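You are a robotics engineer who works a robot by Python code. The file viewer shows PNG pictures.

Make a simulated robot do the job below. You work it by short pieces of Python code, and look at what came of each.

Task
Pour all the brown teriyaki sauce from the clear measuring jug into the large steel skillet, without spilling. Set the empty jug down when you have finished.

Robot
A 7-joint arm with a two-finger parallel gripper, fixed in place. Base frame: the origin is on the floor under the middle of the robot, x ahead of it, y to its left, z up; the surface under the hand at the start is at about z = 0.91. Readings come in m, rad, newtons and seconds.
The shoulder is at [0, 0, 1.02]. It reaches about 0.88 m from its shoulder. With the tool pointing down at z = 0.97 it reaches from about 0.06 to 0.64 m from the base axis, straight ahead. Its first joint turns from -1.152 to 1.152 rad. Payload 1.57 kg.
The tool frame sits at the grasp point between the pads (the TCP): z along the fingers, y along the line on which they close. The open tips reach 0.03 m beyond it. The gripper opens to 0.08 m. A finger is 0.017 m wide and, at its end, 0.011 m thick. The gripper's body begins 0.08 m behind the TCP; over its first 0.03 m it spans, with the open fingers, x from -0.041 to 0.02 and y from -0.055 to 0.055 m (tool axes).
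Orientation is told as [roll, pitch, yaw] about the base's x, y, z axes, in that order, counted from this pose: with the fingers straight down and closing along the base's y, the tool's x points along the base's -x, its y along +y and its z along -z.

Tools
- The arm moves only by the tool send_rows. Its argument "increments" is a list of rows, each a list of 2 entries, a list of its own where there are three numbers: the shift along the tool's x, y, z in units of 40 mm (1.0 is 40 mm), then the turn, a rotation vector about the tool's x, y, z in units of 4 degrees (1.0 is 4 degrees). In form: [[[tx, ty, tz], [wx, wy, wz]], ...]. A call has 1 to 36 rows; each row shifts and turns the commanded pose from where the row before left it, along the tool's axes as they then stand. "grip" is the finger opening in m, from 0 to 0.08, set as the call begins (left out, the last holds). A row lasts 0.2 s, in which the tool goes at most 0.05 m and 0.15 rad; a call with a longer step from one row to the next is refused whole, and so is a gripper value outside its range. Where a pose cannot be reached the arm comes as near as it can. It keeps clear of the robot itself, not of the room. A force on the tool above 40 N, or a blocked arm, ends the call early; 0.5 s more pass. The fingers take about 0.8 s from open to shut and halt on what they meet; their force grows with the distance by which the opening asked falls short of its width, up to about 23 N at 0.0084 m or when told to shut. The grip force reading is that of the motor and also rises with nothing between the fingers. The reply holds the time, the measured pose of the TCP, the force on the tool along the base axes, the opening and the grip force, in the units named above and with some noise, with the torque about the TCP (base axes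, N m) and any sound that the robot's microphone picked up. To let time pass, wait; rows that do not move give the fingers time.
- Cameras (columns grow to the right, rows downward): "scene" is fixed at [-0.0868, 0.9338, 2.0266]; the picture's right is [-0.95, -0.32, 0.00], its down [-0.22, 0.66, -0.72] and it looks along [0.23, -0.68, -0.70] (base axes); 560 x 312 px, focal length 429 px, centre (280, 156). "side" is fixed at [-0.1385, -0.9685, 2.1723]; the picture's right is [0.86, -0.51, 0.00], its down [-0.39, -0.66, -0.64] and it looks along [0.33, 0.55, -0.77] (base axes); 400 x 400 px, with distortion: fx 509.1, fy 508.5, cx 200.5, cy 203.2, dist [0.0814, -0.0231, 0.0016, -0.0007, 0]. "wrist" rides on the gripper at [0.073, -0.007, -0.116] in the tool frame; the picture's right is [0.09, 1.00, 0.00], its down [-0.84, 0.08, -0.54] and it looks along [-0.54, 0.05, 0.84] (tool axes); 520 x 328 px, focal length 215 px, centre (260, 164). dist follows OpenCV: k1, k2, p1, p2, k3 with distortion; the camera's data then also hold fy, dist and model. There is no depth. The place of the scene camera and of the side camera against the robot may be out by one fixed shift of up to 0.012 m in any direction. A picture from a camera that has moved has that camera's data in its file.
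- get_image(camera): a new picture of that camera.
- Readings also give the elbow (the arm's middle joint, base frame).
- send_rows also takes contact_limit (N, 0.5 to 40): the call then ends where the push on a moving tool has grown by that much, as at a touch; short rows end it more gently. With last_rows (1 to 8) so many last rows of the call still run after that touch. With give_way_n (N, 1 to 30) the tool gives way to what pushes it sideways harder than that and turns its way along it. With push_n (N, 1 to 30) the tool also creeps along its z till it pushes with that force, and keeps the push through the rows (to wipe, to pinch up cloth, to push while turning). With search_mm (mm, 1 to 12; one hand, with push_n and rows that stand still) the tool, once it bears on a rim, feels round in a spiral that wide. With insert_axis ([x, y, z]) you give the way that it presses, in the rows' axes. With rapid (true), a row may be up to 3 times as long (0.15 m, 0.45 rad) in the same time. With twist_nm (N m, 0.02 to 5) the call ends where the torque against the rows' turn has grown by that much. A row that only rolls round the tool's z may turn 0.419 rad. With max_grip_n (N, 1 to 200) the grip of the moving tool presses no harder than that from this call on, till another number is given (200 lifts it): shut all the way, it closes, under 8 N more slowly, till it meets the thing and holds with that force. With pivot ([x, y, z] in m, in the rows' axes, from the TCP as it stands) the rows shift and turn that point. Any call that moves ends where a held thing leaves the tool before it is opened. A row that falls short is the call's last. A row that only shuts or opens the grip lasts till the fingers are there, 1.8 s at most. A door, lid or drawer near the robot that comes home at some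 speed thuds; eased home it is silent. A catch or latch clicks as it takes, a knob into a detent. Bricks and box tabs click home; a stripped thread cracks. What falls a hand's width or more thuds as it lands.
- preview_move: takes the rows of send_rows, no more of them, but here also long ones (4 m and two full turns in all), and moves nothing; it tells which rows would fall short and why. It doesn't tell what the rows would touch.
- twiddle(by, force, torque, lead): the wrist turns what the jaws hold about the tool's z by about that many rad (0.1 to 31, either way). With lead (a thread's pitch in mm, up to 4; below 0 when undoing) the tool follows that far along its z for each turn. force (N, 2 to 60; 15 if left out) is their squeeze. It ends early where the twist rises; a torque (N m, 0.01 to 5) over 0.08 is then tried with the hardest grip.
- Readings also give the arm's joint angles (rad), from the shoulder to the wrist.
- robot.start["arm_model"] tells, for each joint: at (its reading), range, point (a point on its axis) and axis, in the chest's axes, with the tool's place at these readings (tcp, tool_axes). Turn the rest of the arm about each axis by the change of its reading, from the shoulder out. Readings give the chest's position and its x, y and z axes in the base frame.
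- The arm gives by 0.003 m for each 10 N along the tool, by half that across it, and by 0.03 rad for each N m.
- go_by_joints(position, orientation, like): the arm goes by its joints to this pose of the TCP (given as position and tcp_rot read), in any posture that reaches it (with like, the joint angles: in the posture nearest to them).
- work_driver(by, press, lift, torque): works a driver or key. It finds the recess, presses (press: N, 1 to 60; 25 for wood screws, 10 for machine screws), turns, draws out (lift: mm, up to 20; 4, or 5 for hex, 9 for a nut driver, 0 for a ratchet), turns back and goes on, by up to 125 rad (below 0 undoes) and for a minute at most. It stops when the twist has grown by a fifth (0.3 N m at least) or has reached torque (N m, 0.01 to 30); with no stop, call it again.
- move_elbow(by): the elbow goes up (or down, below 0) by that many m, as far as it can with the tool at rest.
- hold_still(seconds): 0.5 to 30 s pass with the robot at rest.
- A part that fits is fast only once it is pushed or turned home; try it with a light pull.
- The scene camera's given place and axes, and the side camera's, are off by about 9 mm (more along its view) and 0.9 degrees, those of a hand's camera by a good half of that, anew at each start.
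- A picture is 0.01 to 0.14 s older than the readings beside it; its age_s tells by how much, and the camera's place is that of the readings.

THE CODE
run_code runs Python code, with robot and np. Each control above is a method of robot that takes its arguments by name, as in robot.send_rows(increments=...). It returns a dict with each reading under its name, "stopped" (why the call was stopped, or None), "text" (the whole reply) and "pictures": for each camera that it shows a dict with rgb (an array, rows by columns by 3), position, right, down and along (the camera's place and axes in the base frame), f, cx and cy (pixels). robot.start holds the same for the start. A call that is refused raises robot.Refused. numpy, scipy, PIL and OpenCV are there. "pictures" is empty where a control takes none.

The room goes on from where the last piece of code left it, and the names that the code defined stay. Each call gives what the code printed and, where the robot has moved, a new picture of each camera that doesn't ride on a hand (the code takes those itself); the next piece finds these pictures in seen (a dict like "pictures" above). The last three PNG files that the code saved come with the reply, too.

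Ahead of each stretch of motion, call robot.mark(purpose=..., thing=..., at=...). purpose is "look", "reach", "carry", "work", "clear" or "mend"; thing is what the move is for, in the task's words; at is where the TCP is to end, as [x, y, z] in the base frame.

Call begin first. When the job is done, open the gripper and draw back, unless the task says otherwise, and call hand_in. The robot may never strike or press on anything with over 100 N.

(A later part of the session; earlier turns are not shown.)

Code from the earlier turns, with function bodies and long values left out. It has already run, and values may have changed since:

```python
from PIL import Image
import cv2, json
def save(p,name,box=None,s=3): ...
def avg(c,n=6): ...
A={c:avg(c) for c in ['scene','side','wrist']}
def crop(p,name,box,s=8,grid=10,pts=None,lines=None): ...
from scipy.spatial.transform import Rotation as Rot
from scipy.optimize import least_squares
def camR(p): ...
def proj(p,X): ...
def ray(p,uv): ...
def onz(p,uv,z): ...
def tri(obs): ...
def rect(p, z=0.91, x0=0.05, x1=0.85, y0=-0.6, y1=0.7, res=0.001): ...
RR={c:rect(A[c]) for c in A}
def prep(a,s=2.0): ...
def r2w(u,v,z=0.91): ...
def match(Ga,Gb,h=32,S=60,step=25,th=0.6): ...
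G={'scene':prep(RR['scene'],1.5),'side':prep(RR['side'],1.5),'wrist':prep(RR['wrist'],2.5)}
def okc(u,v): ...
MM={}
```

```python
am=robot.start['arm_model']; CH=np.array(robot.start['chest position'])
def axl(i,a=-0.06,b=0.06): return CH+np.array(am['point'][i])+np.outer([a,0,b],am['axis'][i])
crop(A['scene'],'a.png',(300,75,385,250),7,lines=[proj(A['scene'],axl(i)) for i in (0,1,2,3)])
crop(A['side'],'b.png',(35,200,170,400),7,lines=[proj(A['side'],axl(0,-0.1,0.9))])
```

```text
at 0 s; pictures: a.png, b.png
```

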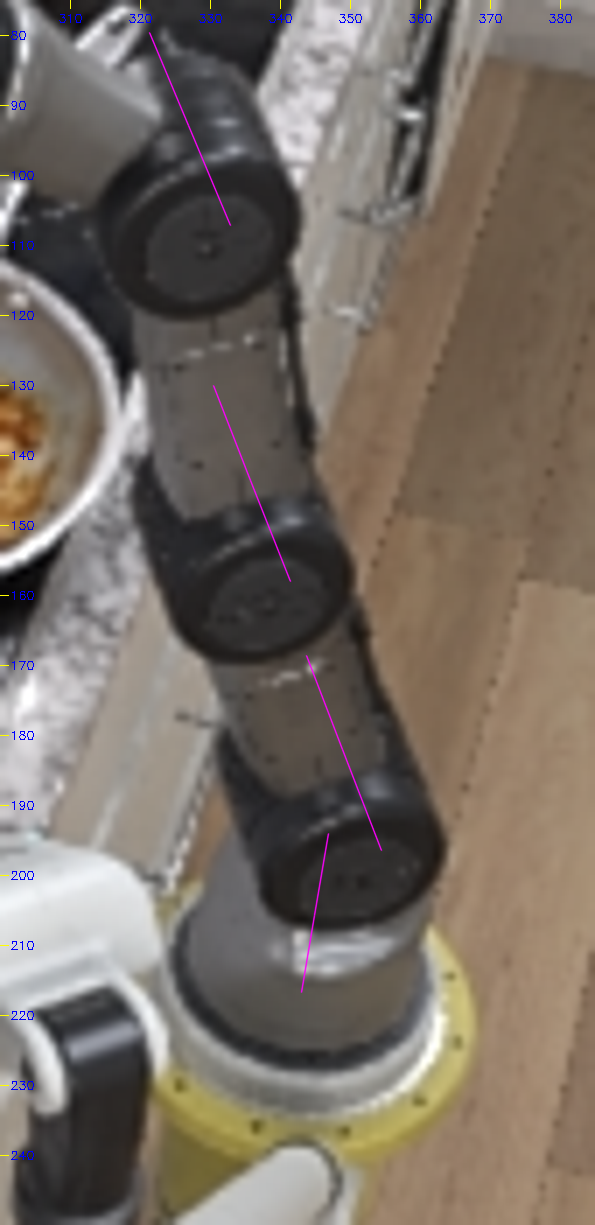

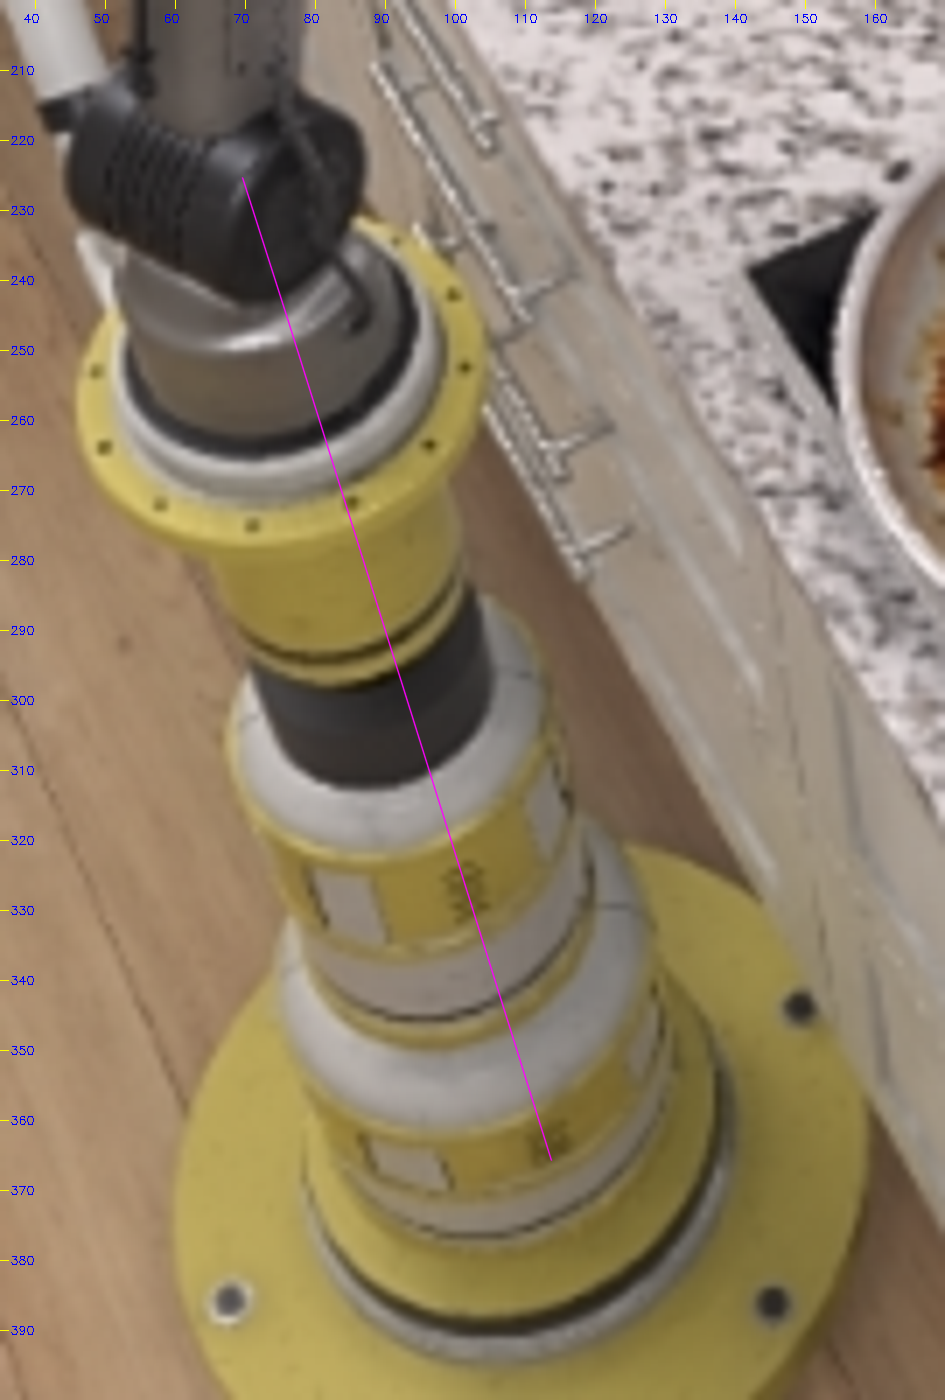

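```python
R0=np.diag([-1.,1,-1])
def toolR(rpy): return Rot.from_euler('xyz',rpy).as_matrix()@R0
def toolrpy(R): return Rot.from_matrix(R@R0.T).as_euler('xyz')
def adj(p,d):
    q=dict(p); R=Rot.from_rotvec(d[3:6]).as_matrix()@camR(p)   # errors in camera axes
    q['position']=p['position']+d[:3]@camR(p); q['right'],q['down'],q['along']=R; return q
T0=np.array(robot.start['position']); TR0=toolR(robot.start['tcp_rot'])
def tl(x): return T0+TR0@np.array(x)
known=[('scene',tl([0,0.048,0.03]),(219,162.5),1.0),('scene',tl([0,-0.04,0.03]),(232.7,141.3),0.7),
('side',tl([0,-0.048,0.03]),(141,102.3),1.0),('side',tl([0,0.04,0.03]),(127.5,85.2),0.7),
('wrist',tl([0.0085,-0.04,0.03]),(205.5,126),1.5),('wrist',tl([-0.0085,-0.04,0.03]),(206,146),1.5),
('wrist',tl([0.0085,0.04,0.03]),(318.5,136.7),1.5),('wrist',tl([-0.0085,0.04,0.03]),(313,155),1.5)]
for c,X,uv,s in known: print(c,proj(A[c],X).round(1),uv)
caps=[(3,(329.6,109.8)),(2,(337.5,160.5)),(1,(350.5,199.5)),(5,(219,77.5))]
bolts={'side':[(48.7,253),(49.9,263.8),(57.9,272),(71,275),(85.3,271.7),(96.4,263.5),(101.4,252.4),(99.8,242)],'scene':[(325.6,230),(336.7,236),(349.3,236.6),(360,232.3),(365.4,223.9),(364.3,214.3)]}
PX={}
for (a,b),m in MM.items():
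    m=m[m[:,4]>0.88]
    PX[a,b]=(proj(A[a],np.array([r2w(*r[:2]) for r in m])),proj(A[b],np.array([r2w(*r[2:4]) for r in m])))
names=['scene','side','wrist']
def res(x,pr=False):
    C={n:adj(A[n],x[6*i:6*i+6]) for i,n in enumerate(names)}; z=x[18]
    r=[]
    for (a,b),(ua,ub) in PX.items():
        d=(onz(C[a],ua,z)-onz(C[b],ub,z))[:,:2]; r+=list(d.ravel()/0.001)
        if pr: print(a,b,d.std(0))
    for c,X,uv,s in known:
        d=proj(C[c],X)[0]-uv; r+=list(d/s)
        if pr: print(c,d.round(1))
    for i,uv in caps:
        L=proj(C['scene'],axl(i)); t=L[2]-L[0]; t/=np.linalg.norm(t); d=np.array(uv)-L[2]; r.append((d[0]*t[1]-d[1]*t[0])/0.8)
        if pr: print('cap',r[-1],d@t)
    for c in bolts:
        X=onz(C[c],bolts[c],x[19]); d=np.hypot(X[:,0],X[:,1])-x[20]; r+=list(d/0.0015)
        if pr: print(d.round(4), np.degrees(np.arctan2(X[:,1],X[:,0])).round(1))
    r+=list(x[0:3]/0.009)+list(x[3:6]/0.011)+list(x[6:9]/0.009)+list(x[9:12]/0.011)+list(x[12:15]/0.004)+list(x[15:18]/0.006)+[(z-0.91)/0.005]
    return np.array(r)
x0=np.zeros(21); x0[18]=0.91;x0[19]=0.88;x0[20]=0.08
sol=least_squares(res,x0,loss='soft_l1',x_scale=0.01); print(sol.x.round(4)); res(sol.x,True)
print(np.sqrt(np.diag(np.linalg.inv(sol.jac.T@sol.jac))).round(4))
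D={n:sol.x[6*i:6*i+6] for i,n in enumerate(names)}; ZC=sol.x[18]
C={n:adj(A[n],D[n]) for n in names}
```

```text
scene [[219.5 155. ]] (219, 162.5)
scene [[232.8 133.9]] (232.7, 141.3)
side [[142.7  98.3]] (141, 102.3)
side [[129.2  82.1]] (127.5, 85.2)
wrist [[205.  126.6]] (205.5, 126)
wrist [[206.  147.1]] (206, 146)
wrist [[312.9 135.8]] (318.5, 136.7)
wrist [[308.  155.3]] (313, 155)
[-2.800e-03 -4.100e-03 -9.900e-03 -1.410e-02 -4.700e-03  6.700e-03
  2.600e-03 -5.600e-03 -1.700e-03 -3.100e-03 -2.200e-03  5.600e-03
 -1.400e-03 -3.000e-04  5.300e-03 -1.200e-03  5.000e-03  6.200e-03
  9.086e-01  8.767e-01  7.970e-02]
wrist scene [0.00561839 0.004198  ]
wrist side [0.00014833 0.00017395]
scene side [0.00014892 0.00021911]
scene [-0.  -0.3]
scene [-0.5  0. ]
side [ 0.4 -0.6]
side [0.5 0.2]
wrist [ 1.  -0.3]
wrist [1.4 0.9]
wrist [-0.5 -0.9]
wrist [-0.4  1. ]
cap 0.3772766209819903 -6.3113776369140275
cap -0.27364927353749985 -6.006697579725216
cap -0.3668429488955313 -4.958341098319596
cap 0.6104269184387617 -8.317282112796963
[ 0.0004 -0.0003 -0.0003 -0.0003 -0.0003  0.0003 -0.0001  0.0011] [ 149.6  179.3 -150.7 -120.2  -89.7  -59.9  -29.6   -0.2]
[ 0.0003  0.0005 -0.0004  0.0002 -0.0002 -0.0008] [  59.1   89.6  119.6  149.7 -180.  -149.9]
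[0.0024 0.0014 0.003  0.0008 0.0018 0.0016 0.0027 0.0018 0.0037 0.0008
 0.0017 0.0017 0.0006 0.0006 0.0011 0.0011 0.0017 0.0018 0.0018 0.0022
 0.0007]
at 0 s; pictures: none, as the robot has not moved
```

```python
def cv(pts,off,s): return np.array(pts)/s+np.array(off)
def fitcirc(obs,x0):
    def f(x):
        r=[]
        for p,uv in obs:
            X=onz(p,uv,x[2]); r+=list(np.hypot(X[:,0]-x[0],X[:,1]-x[1])-x[3])
        return np.array(r)
    s=least_squares(f,x0); print(s.x.round(4),(s.fun*1000).round(1)); return s.x
W=lambda p:cv(p,(305,20),9); S=lambda p:cv(p,(170,200),10); Sd=lambda p:cv(p,(70,85),12)
rim=fitcirc([(C['wrist'],W([(530,222),(575,200),(705,180),(880,222),(945,300),(988,440),(988,520),(938,648),(850,775),(745,853),(640,902),(265,508),(308,406),(458,260)])),
 (C['scene'],S([(203,420),(640,370),(400,587),(320,573),(500,558),(572,508)])),
 (C['side'],Sd([(335,380),(440,475),(605,475),(560,222)]))],[0.3,0.35,1.04,0.055])
liq=fitcirc([(C['wrist'],W([(540,235),(590,290),(620,380),(605,480),(550,585),(450,665),(320,702),(240,682)])),
 (C['scene'],S([(325,555),(380,508),(470,480),(560,505),(298,640)])),
 (C['side'],Sd([(425,650),(480,565),(590,528),(700,555),(755,630),(700,725),(570,760),(470,730)]))],[0.3,0.35,0.95,0.045])
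print('spout',tri([(C['wrist'],W((178,770))),(C['scene'],S((415,200)))]))
def circ(c,n=60): 
    t=np.linspace(0,2*np.pi,n); return np.c_[c[0]+c[3]*np.cos(t),c[1]+c[3]*np.sin(t),np.full(n,c[2])]
pan=fitcirc([(C['wrist'],np.array([(255,0),(320,110),(353,230),(335,325),(280,385),(190,406),(90,390),(0,345)])/3),
 (C['scene'],np.array([(704,400),(760,475),(830,487),(910,465),(955,400),(900,333),(830,320)])/3),
 (C['side'],np.array([(463,755),(520,660),(630,622),(740,655),(798,750),(750,850),(630,895),(520,855)])/3)],[0.33,-0.25,0.96,0.15])
boxes={'scene':((170,200,260,305),10),'side':((70,85,160,170),12),'wrist':((305,20,455,140),9)}
base=np.array([liq[0],liq[1],ZC,liq[3]])
for c,n in zip(names,'abc'): crop(C[c],n+'.png',*boxes[c],lines=[proj(C[c],circ(k)) for k in (rim,liq,base)])
```

```text
[0.31   0.3366 1.0525 0.059 ] [-0.4  0.  -0.5  0.7  0.1  0.7  1.8  1.   1.7  0.3 -0.2 -0.5  0.9  0.1
  0.   2.   0.9  0.2 -1.3 -1.8 -1.6 -0.2  0.1 -3.9]
[0.3099 0.3364 0.9407 0.0493] [ 0.2  0.3  1.1  0.6  0.9 -0.1  0.7  0.6 -1.1 -0.6  0.8 -0.4 -2.7 -1.9
 -0.5  1.5 -0.4 -0.   1.2  0.8 -1. ]
spout (array([0.34333211, 0.27467133, 1.05350938]), [array([ 0. , -1.7]), array([-0.9, -0.3])])
[ 0.3291 -0.2518  0.9644  0.1615] [ 1.7  1.7  1.5 -1.1 -0.8  0.3  3.2 -0.1 -3.9  4.3  3.9  0.7  2.7  5.6
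  1.8 -1.  -7.1 -2.4  0.7  0.7 -5.  -2.  -5.3]
at 0 s; pictures: a.png, b.png, c.png
```

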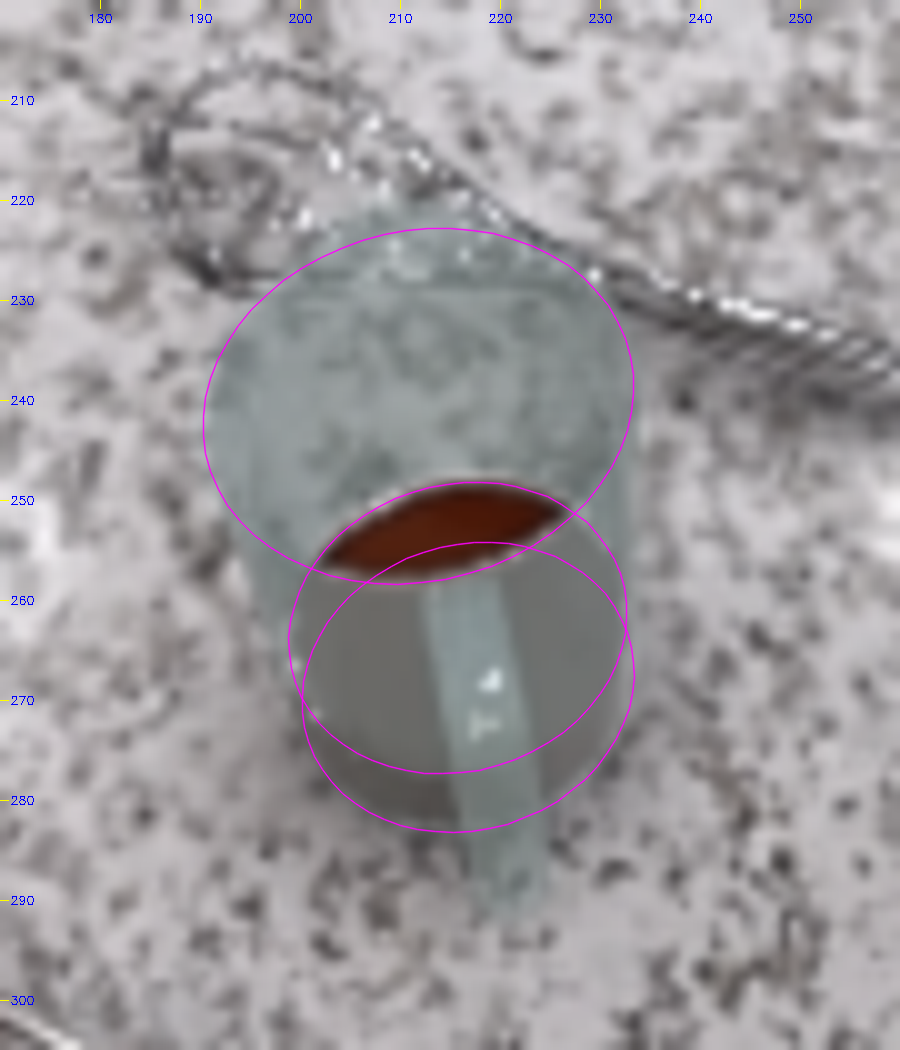

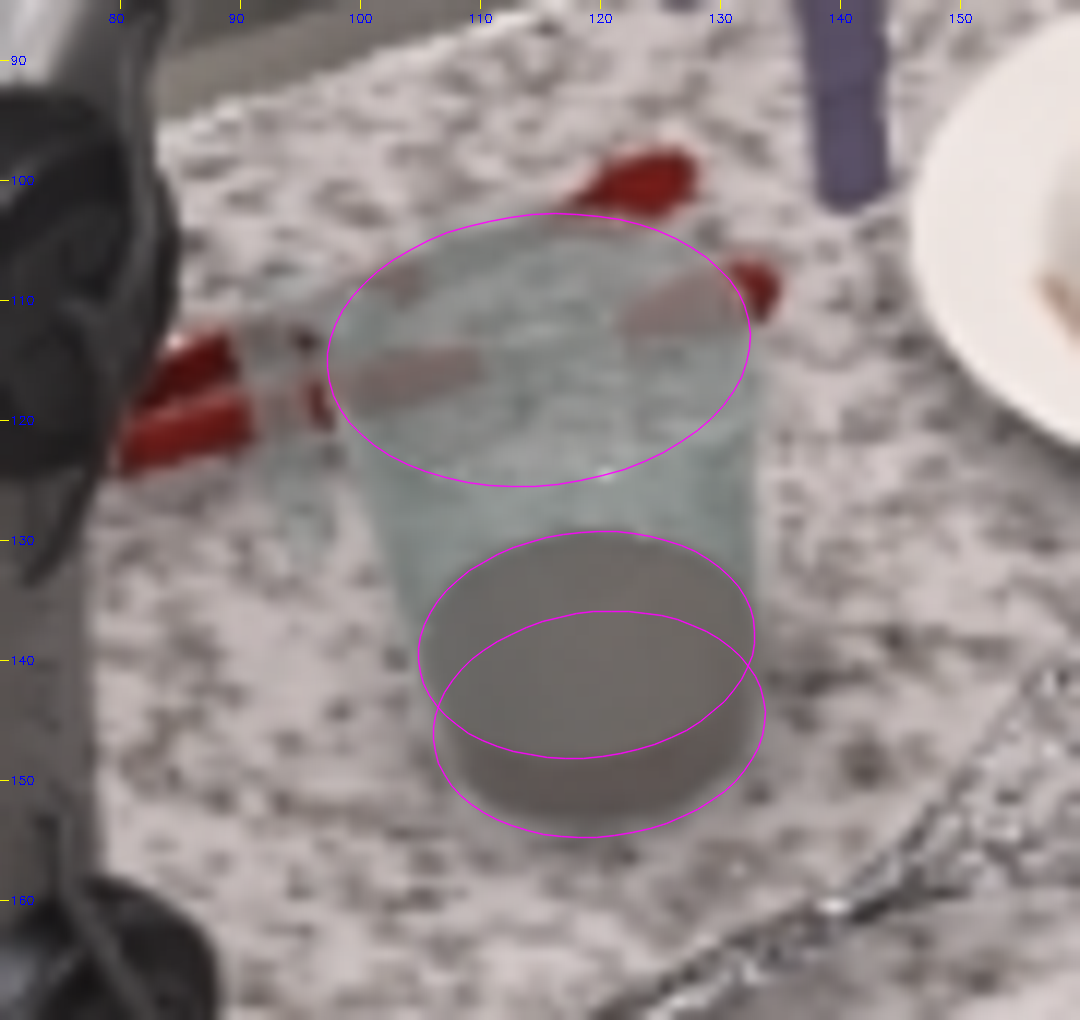

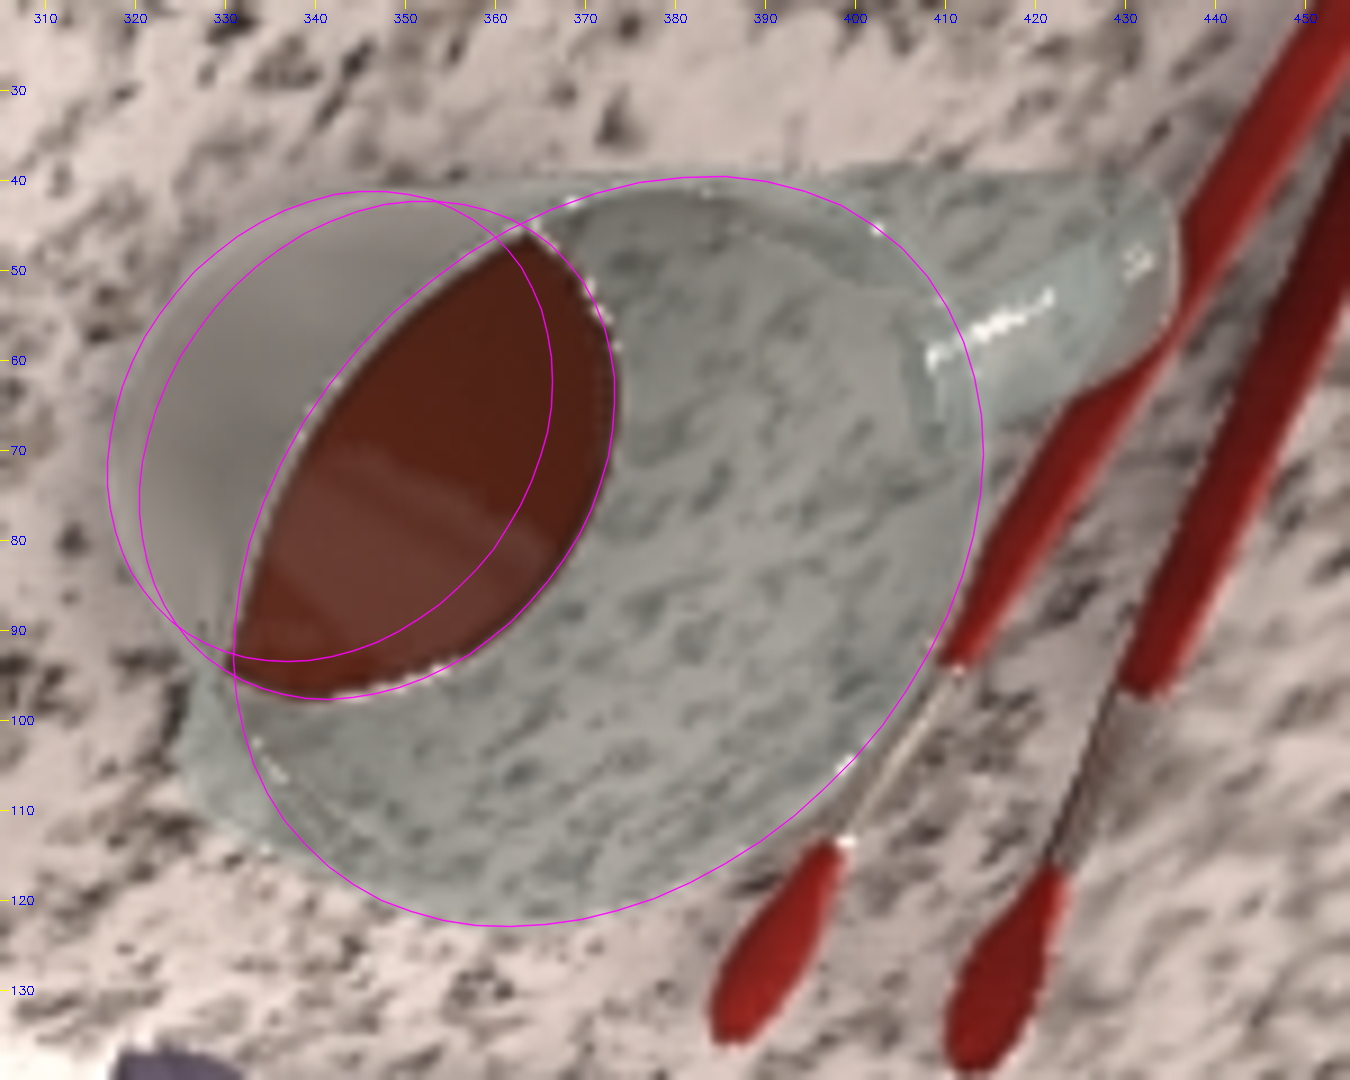

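```python
JC=np.array([0.310,0.3366,0])
for z in (1.05,1.04,1.03):
    X=onz(C['wrist'],W([(900,315),(915,430),(1080,395),(1130,260),(1178,300),(1140,180)]),z)-JC
    print(z,np.hypot(X[:,0],X[:,1]).round(3),np.degrees(np.arctan2(X[:,1],X[:,0])).round(1))
    X=onz(C['scene'],S([(424,590),(497,578),(440,700),(518,690)]),z)-JC
    print(z,np.hypot(X[:,0],X[:,1]).round(3),np.degrees(np.arctan2(X[:,1],X[:,0])).round(1))
for z in (0.94,0.95,0.96,0.97):
    X=onz(C['scene'],S([(475,915),(548,900)]),z)-JC
    print(z,np.hypot(X[:,0],X[:,1]).round(3),np.degrees(np.arctan2(X[:,1],X[:,0])).round(1))
def tint(p):
    a=p['rgb'].astype(float); t=(a[...,1]-a[...,0])/(a.sum(2)+30)*3
    lo,hi=np.percentile(t,50)-0.02,np.percentile(t,50)+0.14
    q=dict(p); q['rgb']=np.repeat((np.clip((t+0.08)/0.18,0,1)*255).astype(np.uint8)[...,None],3,2); return q
ha=np.radians(118); hd=np.array([np.cos(ha),np.sin(ha),0]); hn=np.array([-hd[1],hd[0],0]); ez=np.array([0,0,1.])
def hp(r,z,n=0): return JC+r*hd+z*ez+n*hn
prof=[(0.058,1.04),(0.09,1.04),(0.1,1.03),(0.1,0.95)]
for c,n in zip(names,'abc'): crop(tint(C[c]),n+'.png',*boxes[c],lines=[proj(C[c],[hp(r,z,k) for r,z in prof]) for k in (-0.01,0.01)])
```

```text
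1.05 [0.054 0.051 0.075 0.084 0.089 0.088] [143.4 123.6 118.4 130.4 124.  137.2]
1.05 [0.06  0.062 0.094 0.096] [116.4 134.8 118.6 130.7]
1.04 [0.058 0.056 0.08  0.089 0.095 0.093] [138.4 119.2 115.6 127.4 121.4 134.2]
1.04 [0.053 0.055 0.087 0.09 ] [115.4 136.3 118.2 131.3]
1.03 [0.062 0.061 0.086 0.094 0.101 0.098] [133.9 115.6 113.2 124.8 119.1 131.5]
1.03 [0.046 0.049 0.081 0.084] [114.2 138.2 117.7 132. ]
0.94 [0.094 0.095] [117.9 130.3]
0.95 [0.099 0.1  ] [118.3 129.9]
0.96 [0.105 0.106] [118.6 129.5]
0.97 [0.111 0.112] [118.9 129.1]
at 0 s; pictures: a.png, b.png, c.png
```

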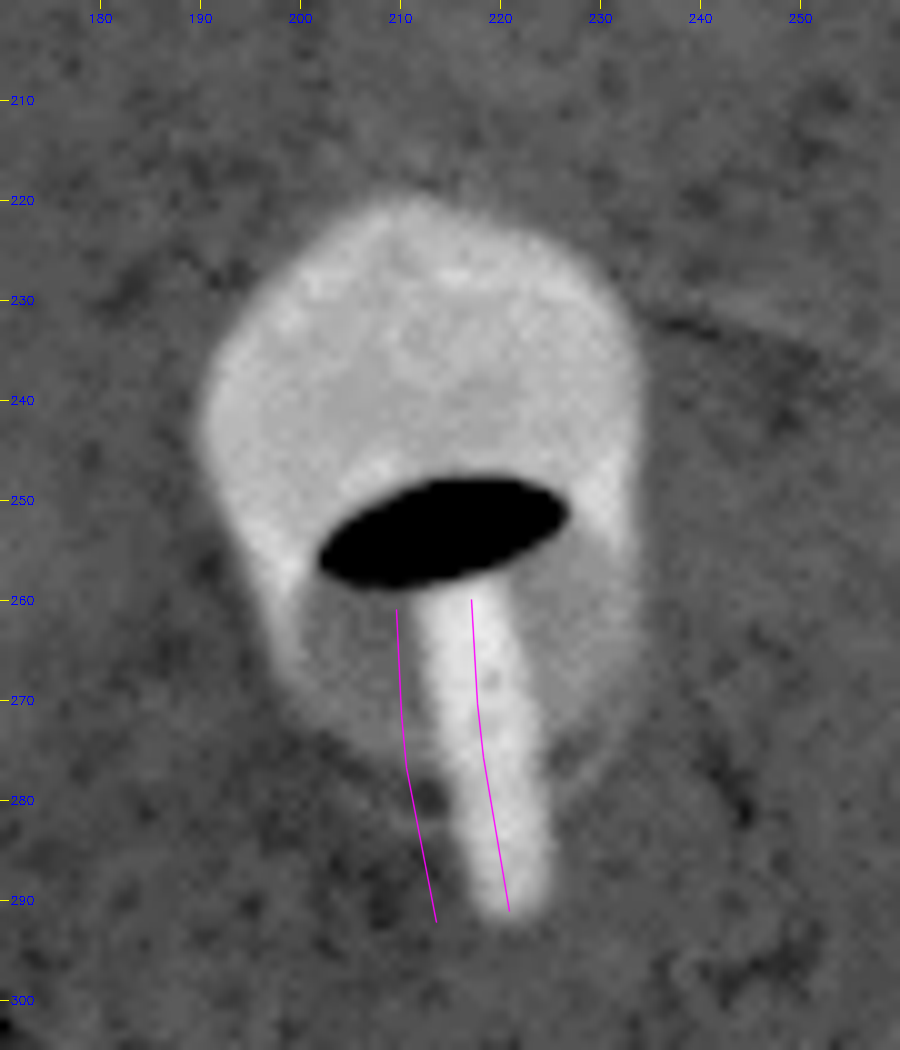

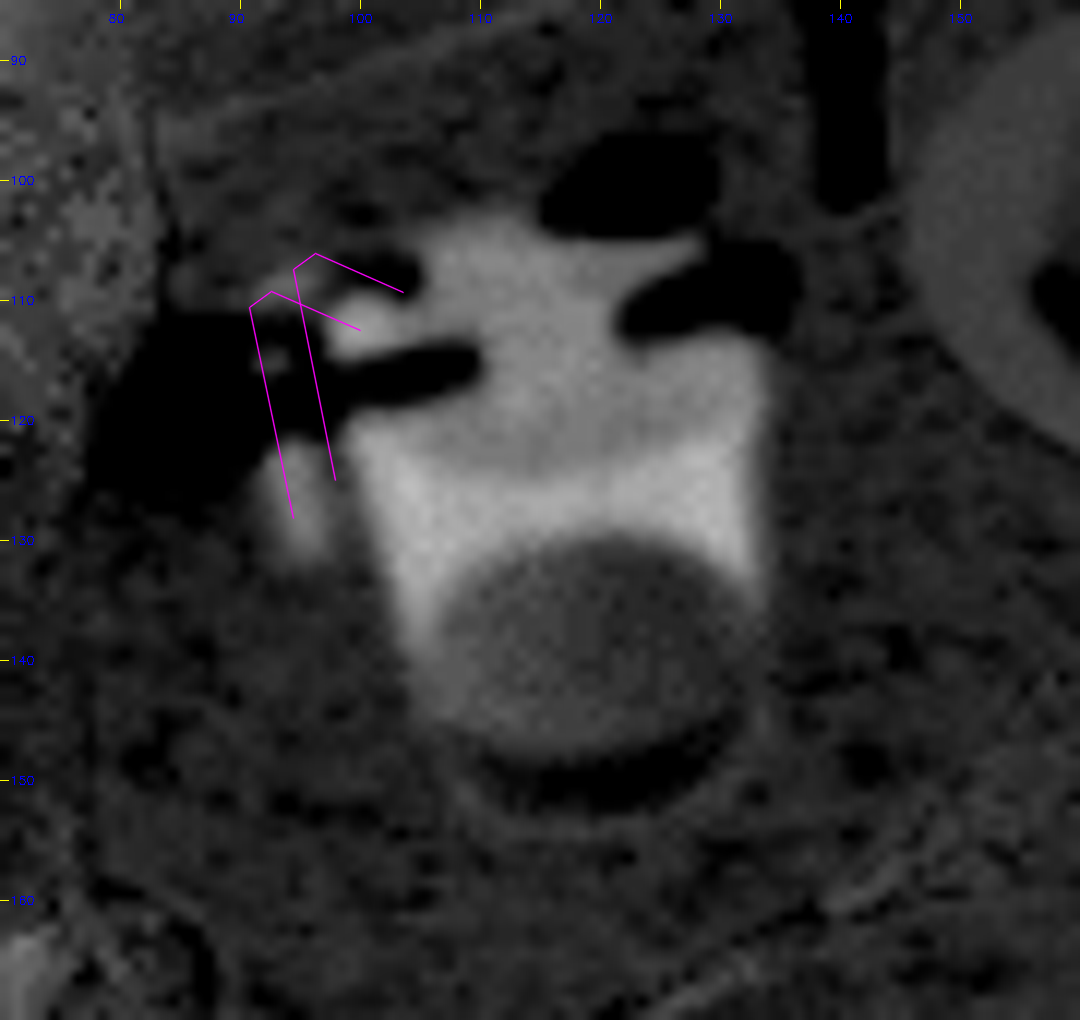

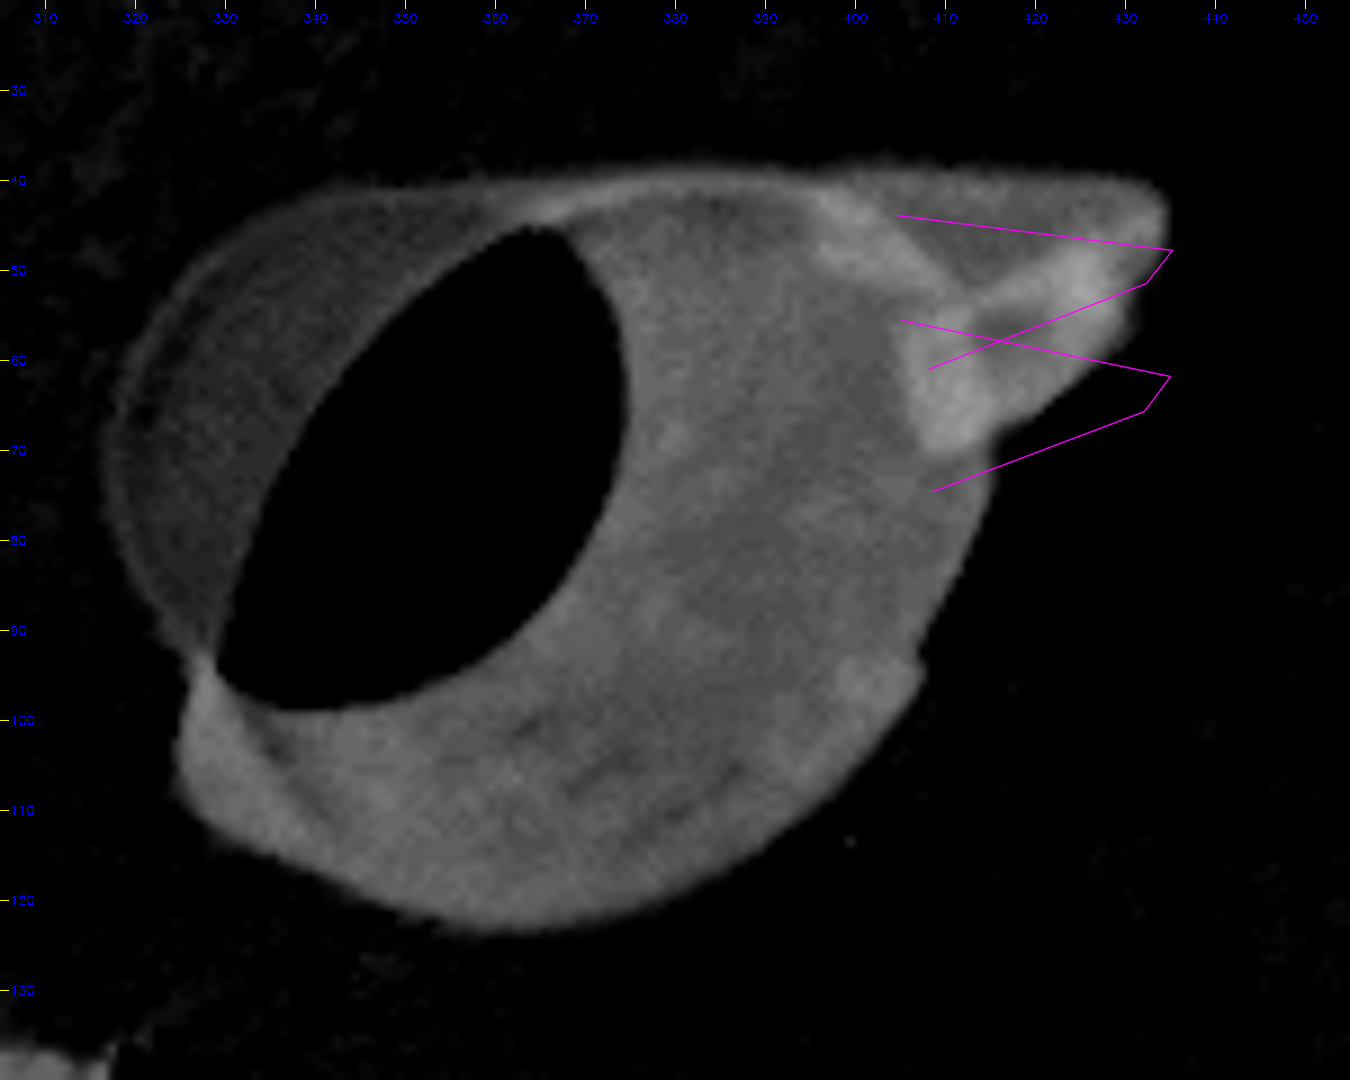

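```python
ha=np.radians(124.3); hd=np.array([np.cos(ha),np.sin(ha),0]); hn=np.array([-hd[1],hd[0],0])
prof=[(0.057,1.041),(0.088,1.041),(0.097,1.037),(0.101,1.028),(0.1,0.945),(0.089,0.945),(0.089,1.029),(0.057,1.029)]
for c,n in zip(names,'abc'): crop(C[c],n+'.png',*boxes[c],lines=[proj(C[c],[hp(r,z,k) for r,z in prof]) for k in (-0.01,0.01)],pts=proj(C[c],hp(-0.07,1.0525)))
```

```text
at 0 s; pictures: a.png, b.png, c.png
```

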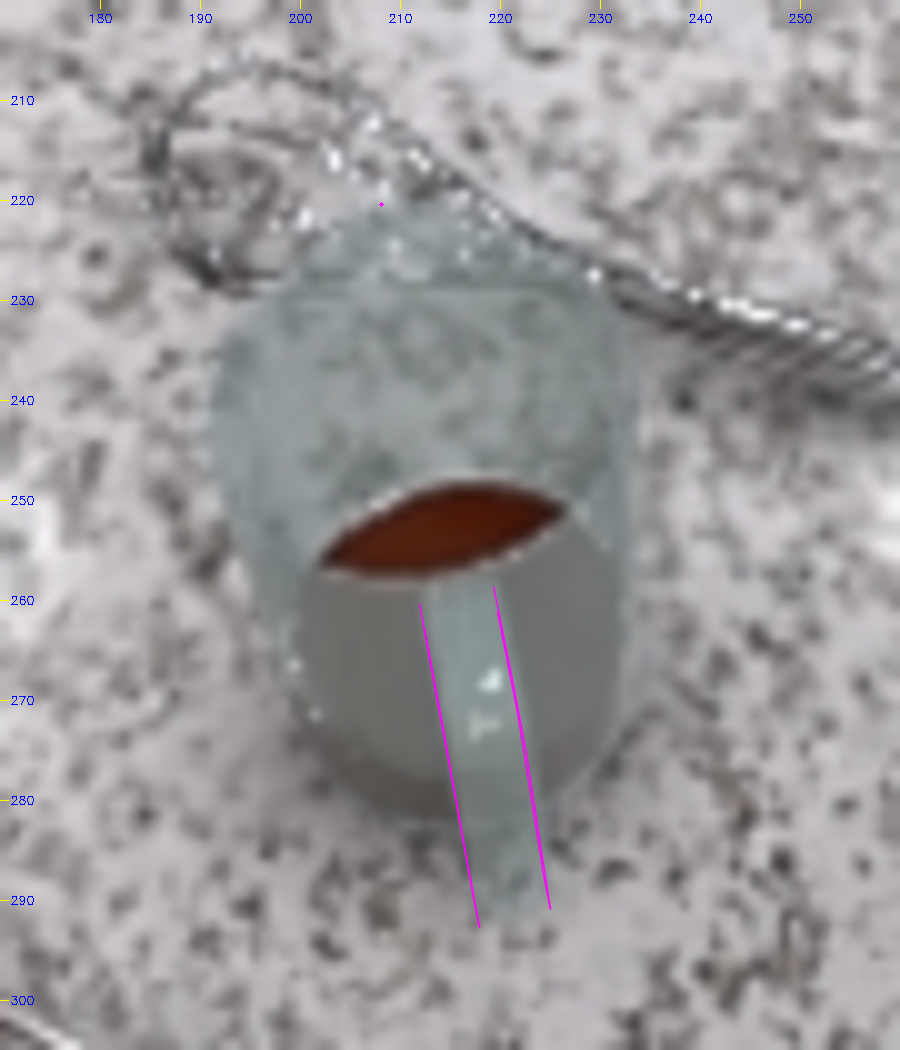

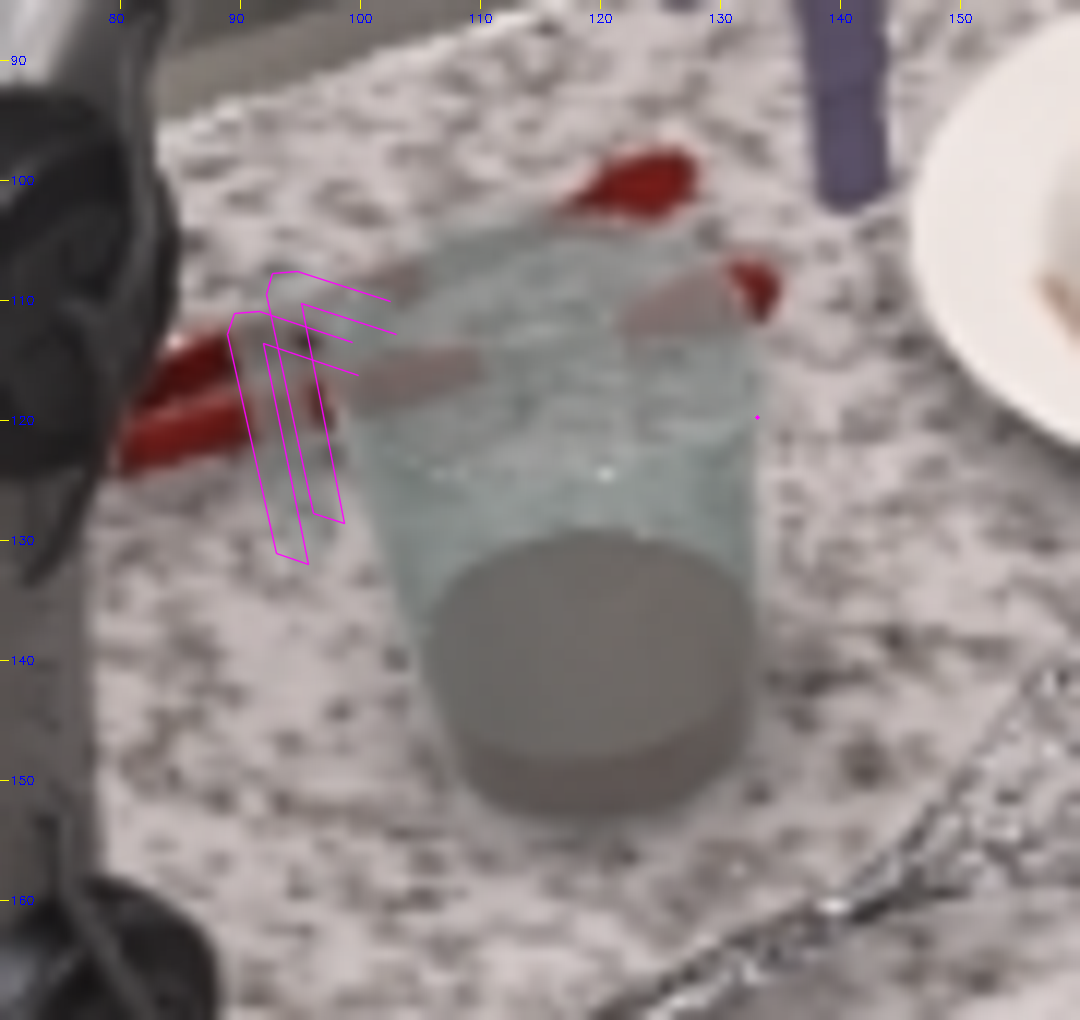

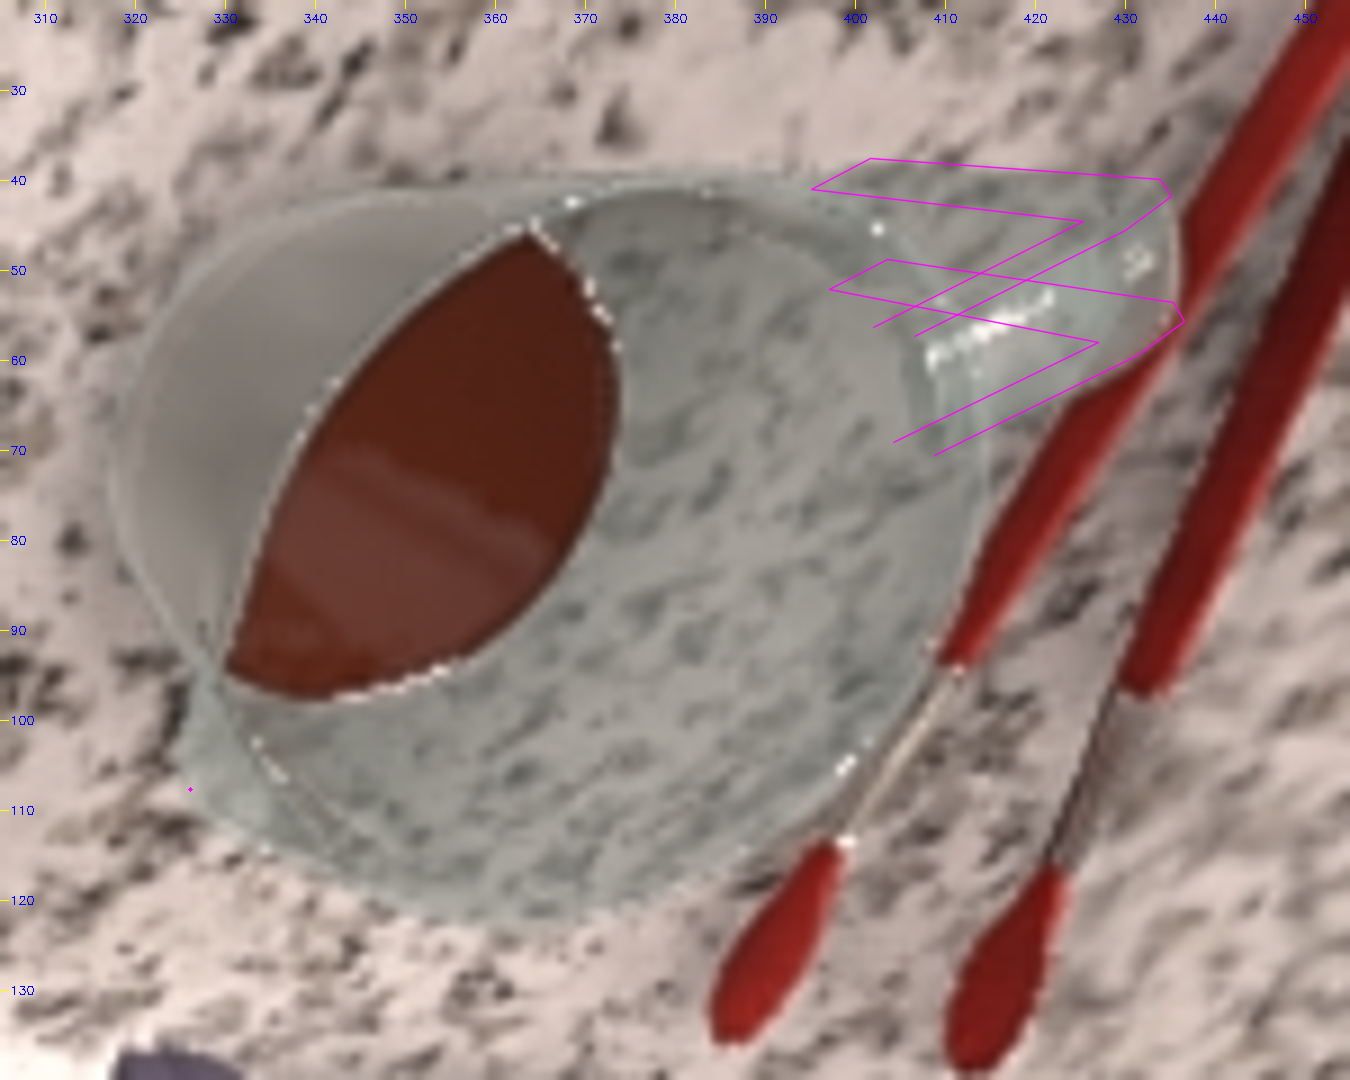

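```python
from scipy.spatial.transform import Slerp
q0=np.array(am['at']); QR=np.array(am['range']); AP=np.array(am['point'])+CH; AX=np.array(am['axis']); AX/=np.linalg.norm(AX,axis=1)[:,None]
def fk(q,allp=False):
    R=np.eye(3);t=np.zeros(3);pts=[]
    for i in range(7):
        pts.append(R@AP[i]+t)
        Ri=Rot.from_rotvec(AX[i]*(q[i]-q0[i])).as_matrix(); t=t+R@(AP[i]-Ri@AP[i]); R=R@Ri
    p=R@(np.array(am['tcp'])+CH)+t; Rt=R@np.array(am['tool_axes']).T
    return (p,Rt,np.array(pts)) if allp else (p,Rt)
def ik(p,R,qs):
    def f(q):
        a,B=fk(q); return np.r_[(a-p)*10,Rot.from_matrix(B@R.T).as_rotvec()*2,(q-qs)*0.02]
    s=least_squares(f,np.clip(qs,QR[:,0]+1e-3,QR[:,1]-1e-3),bounds=(QR[:,0],QR[:,1])); return s.x,np.linalg.norm(s.fun[:6])
def torows(p,R,poses):
    rows=[]
    for p2,R2 in poses:
        rows.append([(R.T@(p2-p)/0.04).tolist(),(Rot.from_matrix(R.T@R2).as_rotvec()/np.radians(4)).tolist()]); p,R=p2,R2
    return rows
GR=0.094; GZ=1.0
yawg=ha-np.pi; Rg=toolR([0,0,yawg]); Pg=hp(GR,GZ)
LIP=Rg.T@(hp(-0.070,1.0525)-Pg); print(Pg,LIP)
def pourpose(lip,psi,th):
    R=Rot.from_euler('ZY',[psi,th],degrees=True).as_matrix()@R0
    return np.array(lip)-R@LIP,R
qg,e=ik(Pg,Rg,q0); print('grasp',qg.round(2),e)
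for psi in (-90,-110,-125,-140,-155,-170):
    q=qg.copy(); print('psi',psi)
    poses=[(Pg+[0,0,0.11],Rg),(Pg,Rg),(Pg+[0,0,0.1],Rg)]
    poses.append((np.array([0.38,0.12,1.1]),toolR([0,0,(yawg+np.radians(psi))/2])))
    q,e=ik(*poses[-1],q)
    for th,z in [(0,1.14),(30,1.10),(65,1.01),(90,0.985),(115,0.99)]:
        p,R=pourpose([0.329,-0.252,z],psi,th); q,e=ik(p,R,q); poses.append((p,R)); print('  ',th,p.round(3),q.round(2),round(e,3),fk(q,True)[2][5].round(3))
    print(robot.preview_move(increments=torows(T0,TR0,poses))['text'])
# free space under cabinets / hood
for c,uv in [('scene',[(0,245),(198.3,41.7)]),('side',[(160,6.7),(400,250)])]:
    for z in (1.35,1.45,1.55,1.65): print(c,z,onz(C[c],uv,z).round(3).tolist())
```

```text
[0.25702855 0.41425324 1.        ] [-1.64000000e-01 -3.06006993e-17 -5.25000000e-02]
grasp [-1.02  0.52  0.04  1.46  0.    1.12  1.99] 0.0005569451777202301
psi -90
   0 [ 0.329 -0.088  1.088] [ 0.26  0.07  0.02  1.84 -0.    1.21  1.31] 0.0 [ 0.329 -0.088  1.309]
   30 [ 0.329 -0.084  1.137] [ 0.53  0.19 -0.02  1.67  0.45  1.58  0.98] 0.0 [ 0.329 -0.194  1.328]
   65 [ 0.329 -0.135  1.136] [0.79 0.47 0.02 1.54 0.76 1.97 0.75] 0.0 [ 0.329 -0.335  1.23 ]
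   90 [ 0.329 -0.199  1.149] [ 0.94  0.66 -0.15  1.69  0.98  2.01  0.73] 0.648 [ 0.285 -0.388  1.164]
   115 [ 0.329 -0.274  1.161] [ 1.05  0.75 -0.15  1.71  1.29  2.01  0.95] 1.349 [ 0.243 -0.424  1.119]
would fall short: row 8, 9 (row 8: joint 6 at its end (1 is at the shoulder); short by 0.057 m and 0.384 rad; no clear posture reaches the last pose from here)
psi -110
   0 [ 0.385 -0.098  1.088] [ 0.25  0.23 -0.    1.66 -0.    1.25  1.67] 0.0 [ 0.385 -0.098  1.309]
   30 [ 0.387 -0.094  1.137] [ 0.52  0.24 -0.03  1.61  0.52  1.43  1.3 ] 0.0 [ 0.349 -0.198  1.328]
   65 [ 0.369 -0.142  1.136] [0.83 0.39 0.06 1.62 0.95 1.74 0.91] 0.0 [ 0.301 -0.33   1.23 ]
   90 [ 0.347 -0.203  1.149] [ 0.99  0.68 -0.15  1.7   1.15  2.01  0.81] 0.126 [ 0.264 -0.402  1.153]
   115 [ 0.322 -0.272  1.161] [ 1.12  0.72 -0.15  1.8   1.39  2.01  0.88] 0.858 [ 0.206 -0.422  1.11 ]
would fall short: row 8, 9 (row 8: joint 6 at its end (1 is at the shoulder); short by 0.011 m and 0.07 rad; no clear posture reaches the last pose from here)
psi -125
   0 [ 0.423 -0.118  1.088] [ 0.27  0.36 -0.03  1.51 -0.    1.3   1.91] 0.0 [ 0.423 -0.118  1.308]
   30 [ 0.426 -0.114  1.137] [ 0.51  0.29 -0.03  1.55  0.54  1.32  1.53] 0.0 [ 0.362 -0.205  1.328]
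   65 [ 0.396 -0.156  1.136] [0.85 0.33 0.09 1.68 1.08 1.54 1.  ] 0.0 [ 0.281 -0.32   1.23 ]
   90 [ 0.359 -0.209  1.149] [1.03 0.47 0.15 1.66 1.28 1.89 0.81] 0.0 [ 0.232 -0.39   1.149]
   115 [ 0.317 -0.27   1.161] [ 1.12  0.71 -0.15  1.88  1.49  2.01  0.79] 0.546 [ 0.198 -0.406  1.097]
would fall short: row 9 (row 9: joint 1, 6 at its end (1 is at the shoulder); short by 0.048 m and 0.262 rad; no clear posture reaches the last pose from here)
psi -140
   0 [ 0.455 -0.147  1.088] [ 0.31  0.48 -0.06  1.35 -0.    1.36  2.13] 0.0 [ 0.455 -0.147  1.308]
   30 [ 0.458 -0.144  1.137] [ 0.52  0.33 -0.04  1.5   0.53  1.21  1.77] 0.0 [ 0.373 -0.215  1.328]
   65 [ 0.419 -0.177  1.136] [0.86 0.25 0.14 1.74 1.2  1.33 1.06] 0.0 [ 0.265 -0.306  1.23 ]
   90 [ 0.369 -0.218  1.149] [1.06 0.34 0.23 1.78 1.43 1.71 0.78] 0.0 [ 0.2   -0.36   1.149]
   115 [ 0.312 -0.266  1.161] [ 1.12 -0.14  1.66  0.58  1.89  2.01  1.17] 0.274 [ 0.187 -0.383  1.061]
would fall short: row 9 (row 9: joint 1 at its end (1 is at the shoulder); short by 0.054 m and 0.279 rad; no clear posture reaches the last pose from here; it does with the tool turned by [0.367, -0.175, -0.332] rad about the base axes)
psi -155
   0 [ 0.478 -0.183  1.088] [ 0.36  0.6  -0.08  1.19 -0.    1.44  2.34] 0.0 [ 0.478 -0.183  1.308]
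   30 [ 0.482 -0.181  1.137] [ 0.54  0.37 -0.04  1.44  0.48  1.11  2.01] 0.0 [ 0.381 -0.228  1.328]
   65 [ 0.435 -0.203  1.136] [0.85 0.16 0.21 1.77 1.33 1.11 1.12] 0.001 [ 0.253 -0.287  1.23 ]
   90 [ 0.377 -0.23   1.149] [1.07 0.18 0.36 1.87 1.62 1.53 0.73] 0.0 [ 0.176 -0.323  1.149]
   115 [ 0.309 -0.261  1.161] [1.12 0.21 0.68 1.75 1.85 2.01 0.56] 0.328 [ 0.161 -0.329  1.052]
would fall short: row 9 (row 9: joint 1 at its end (1 is at the shoulder); short by 0.06 m and 0.349 rad; no clear posture reaches the last pose from here; it does with the tool turned by [0.297, -0.262, -0.332] rad about the base axes)
psi -170
   0 [ 0.491 -0.224  1.088] [ 0.43  0.71 -0.11  1.03 -0.    1.51  2.54] 0.0 [ 0.49  -0.224  1.308]
   30 [ 0.495 -0.223  1.137] [ 0.56  0.4  -0.04  1.39  0.4   1.02  2.26] 0.0 [ 0.386 -0.242  1.328]
   65 [ 0.444 -0.232  1.136] [0.82 0.02 0.38 1.74 1.45 0.87 1.17] 0.001 [ 0.247 -0.267  1.23 ]
   90 [ 0.381 -0.243  1.149] [ 1.05 -0.05  0.6   1.87  1.84  1.34  0.7 ] 0.0 [ 0.163 -0.281  1.149]
   115 [ 0.308 -0.256  1.161] [1.12 0.02 0.79 1.91 2.06 1.89 0.44] 0.245 [ 0.133 -0.273  1.057]
would fall short: row 9 (row 9: joint 1 at its end (1 is at the shoulder); short by 0.049 m and 0.279 rad; no clear posture reaches the last pose from here; it does with the tool turned by [0.052, -0.262, 0.0] rad about the base axes)
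scene 1.35 [[0.564, 0.661, 1.35], [0.564, -0.166, 1.35]]
scene 1.45 [[0.47, 0.701, 1.45], [0.469, -0.005, 1.45]]
scene 1.55 [[0.375, 0.742, 1.55], [0.374, 0.156, 1.55]]
scene 1.65 [[0.28, 0.782, 1.65], [0.28, 0.317, 1.65]]
side 1.35 [[0.528, 0.388, 1.35], [0.503, -0.668, 1.35]]
side 1.45 [[0.448, 0.225, 1.45], [0.426, -0.704, 1.45]]
side 1.55 [[0.368, 0.061, 1.55], [0.349, -0.74, 1.55]]
side 1.65 [[0.288, -0.103, 1.65], [0.272, -0.776, 1.65]]
at 0 s; pictures: scene, side
```

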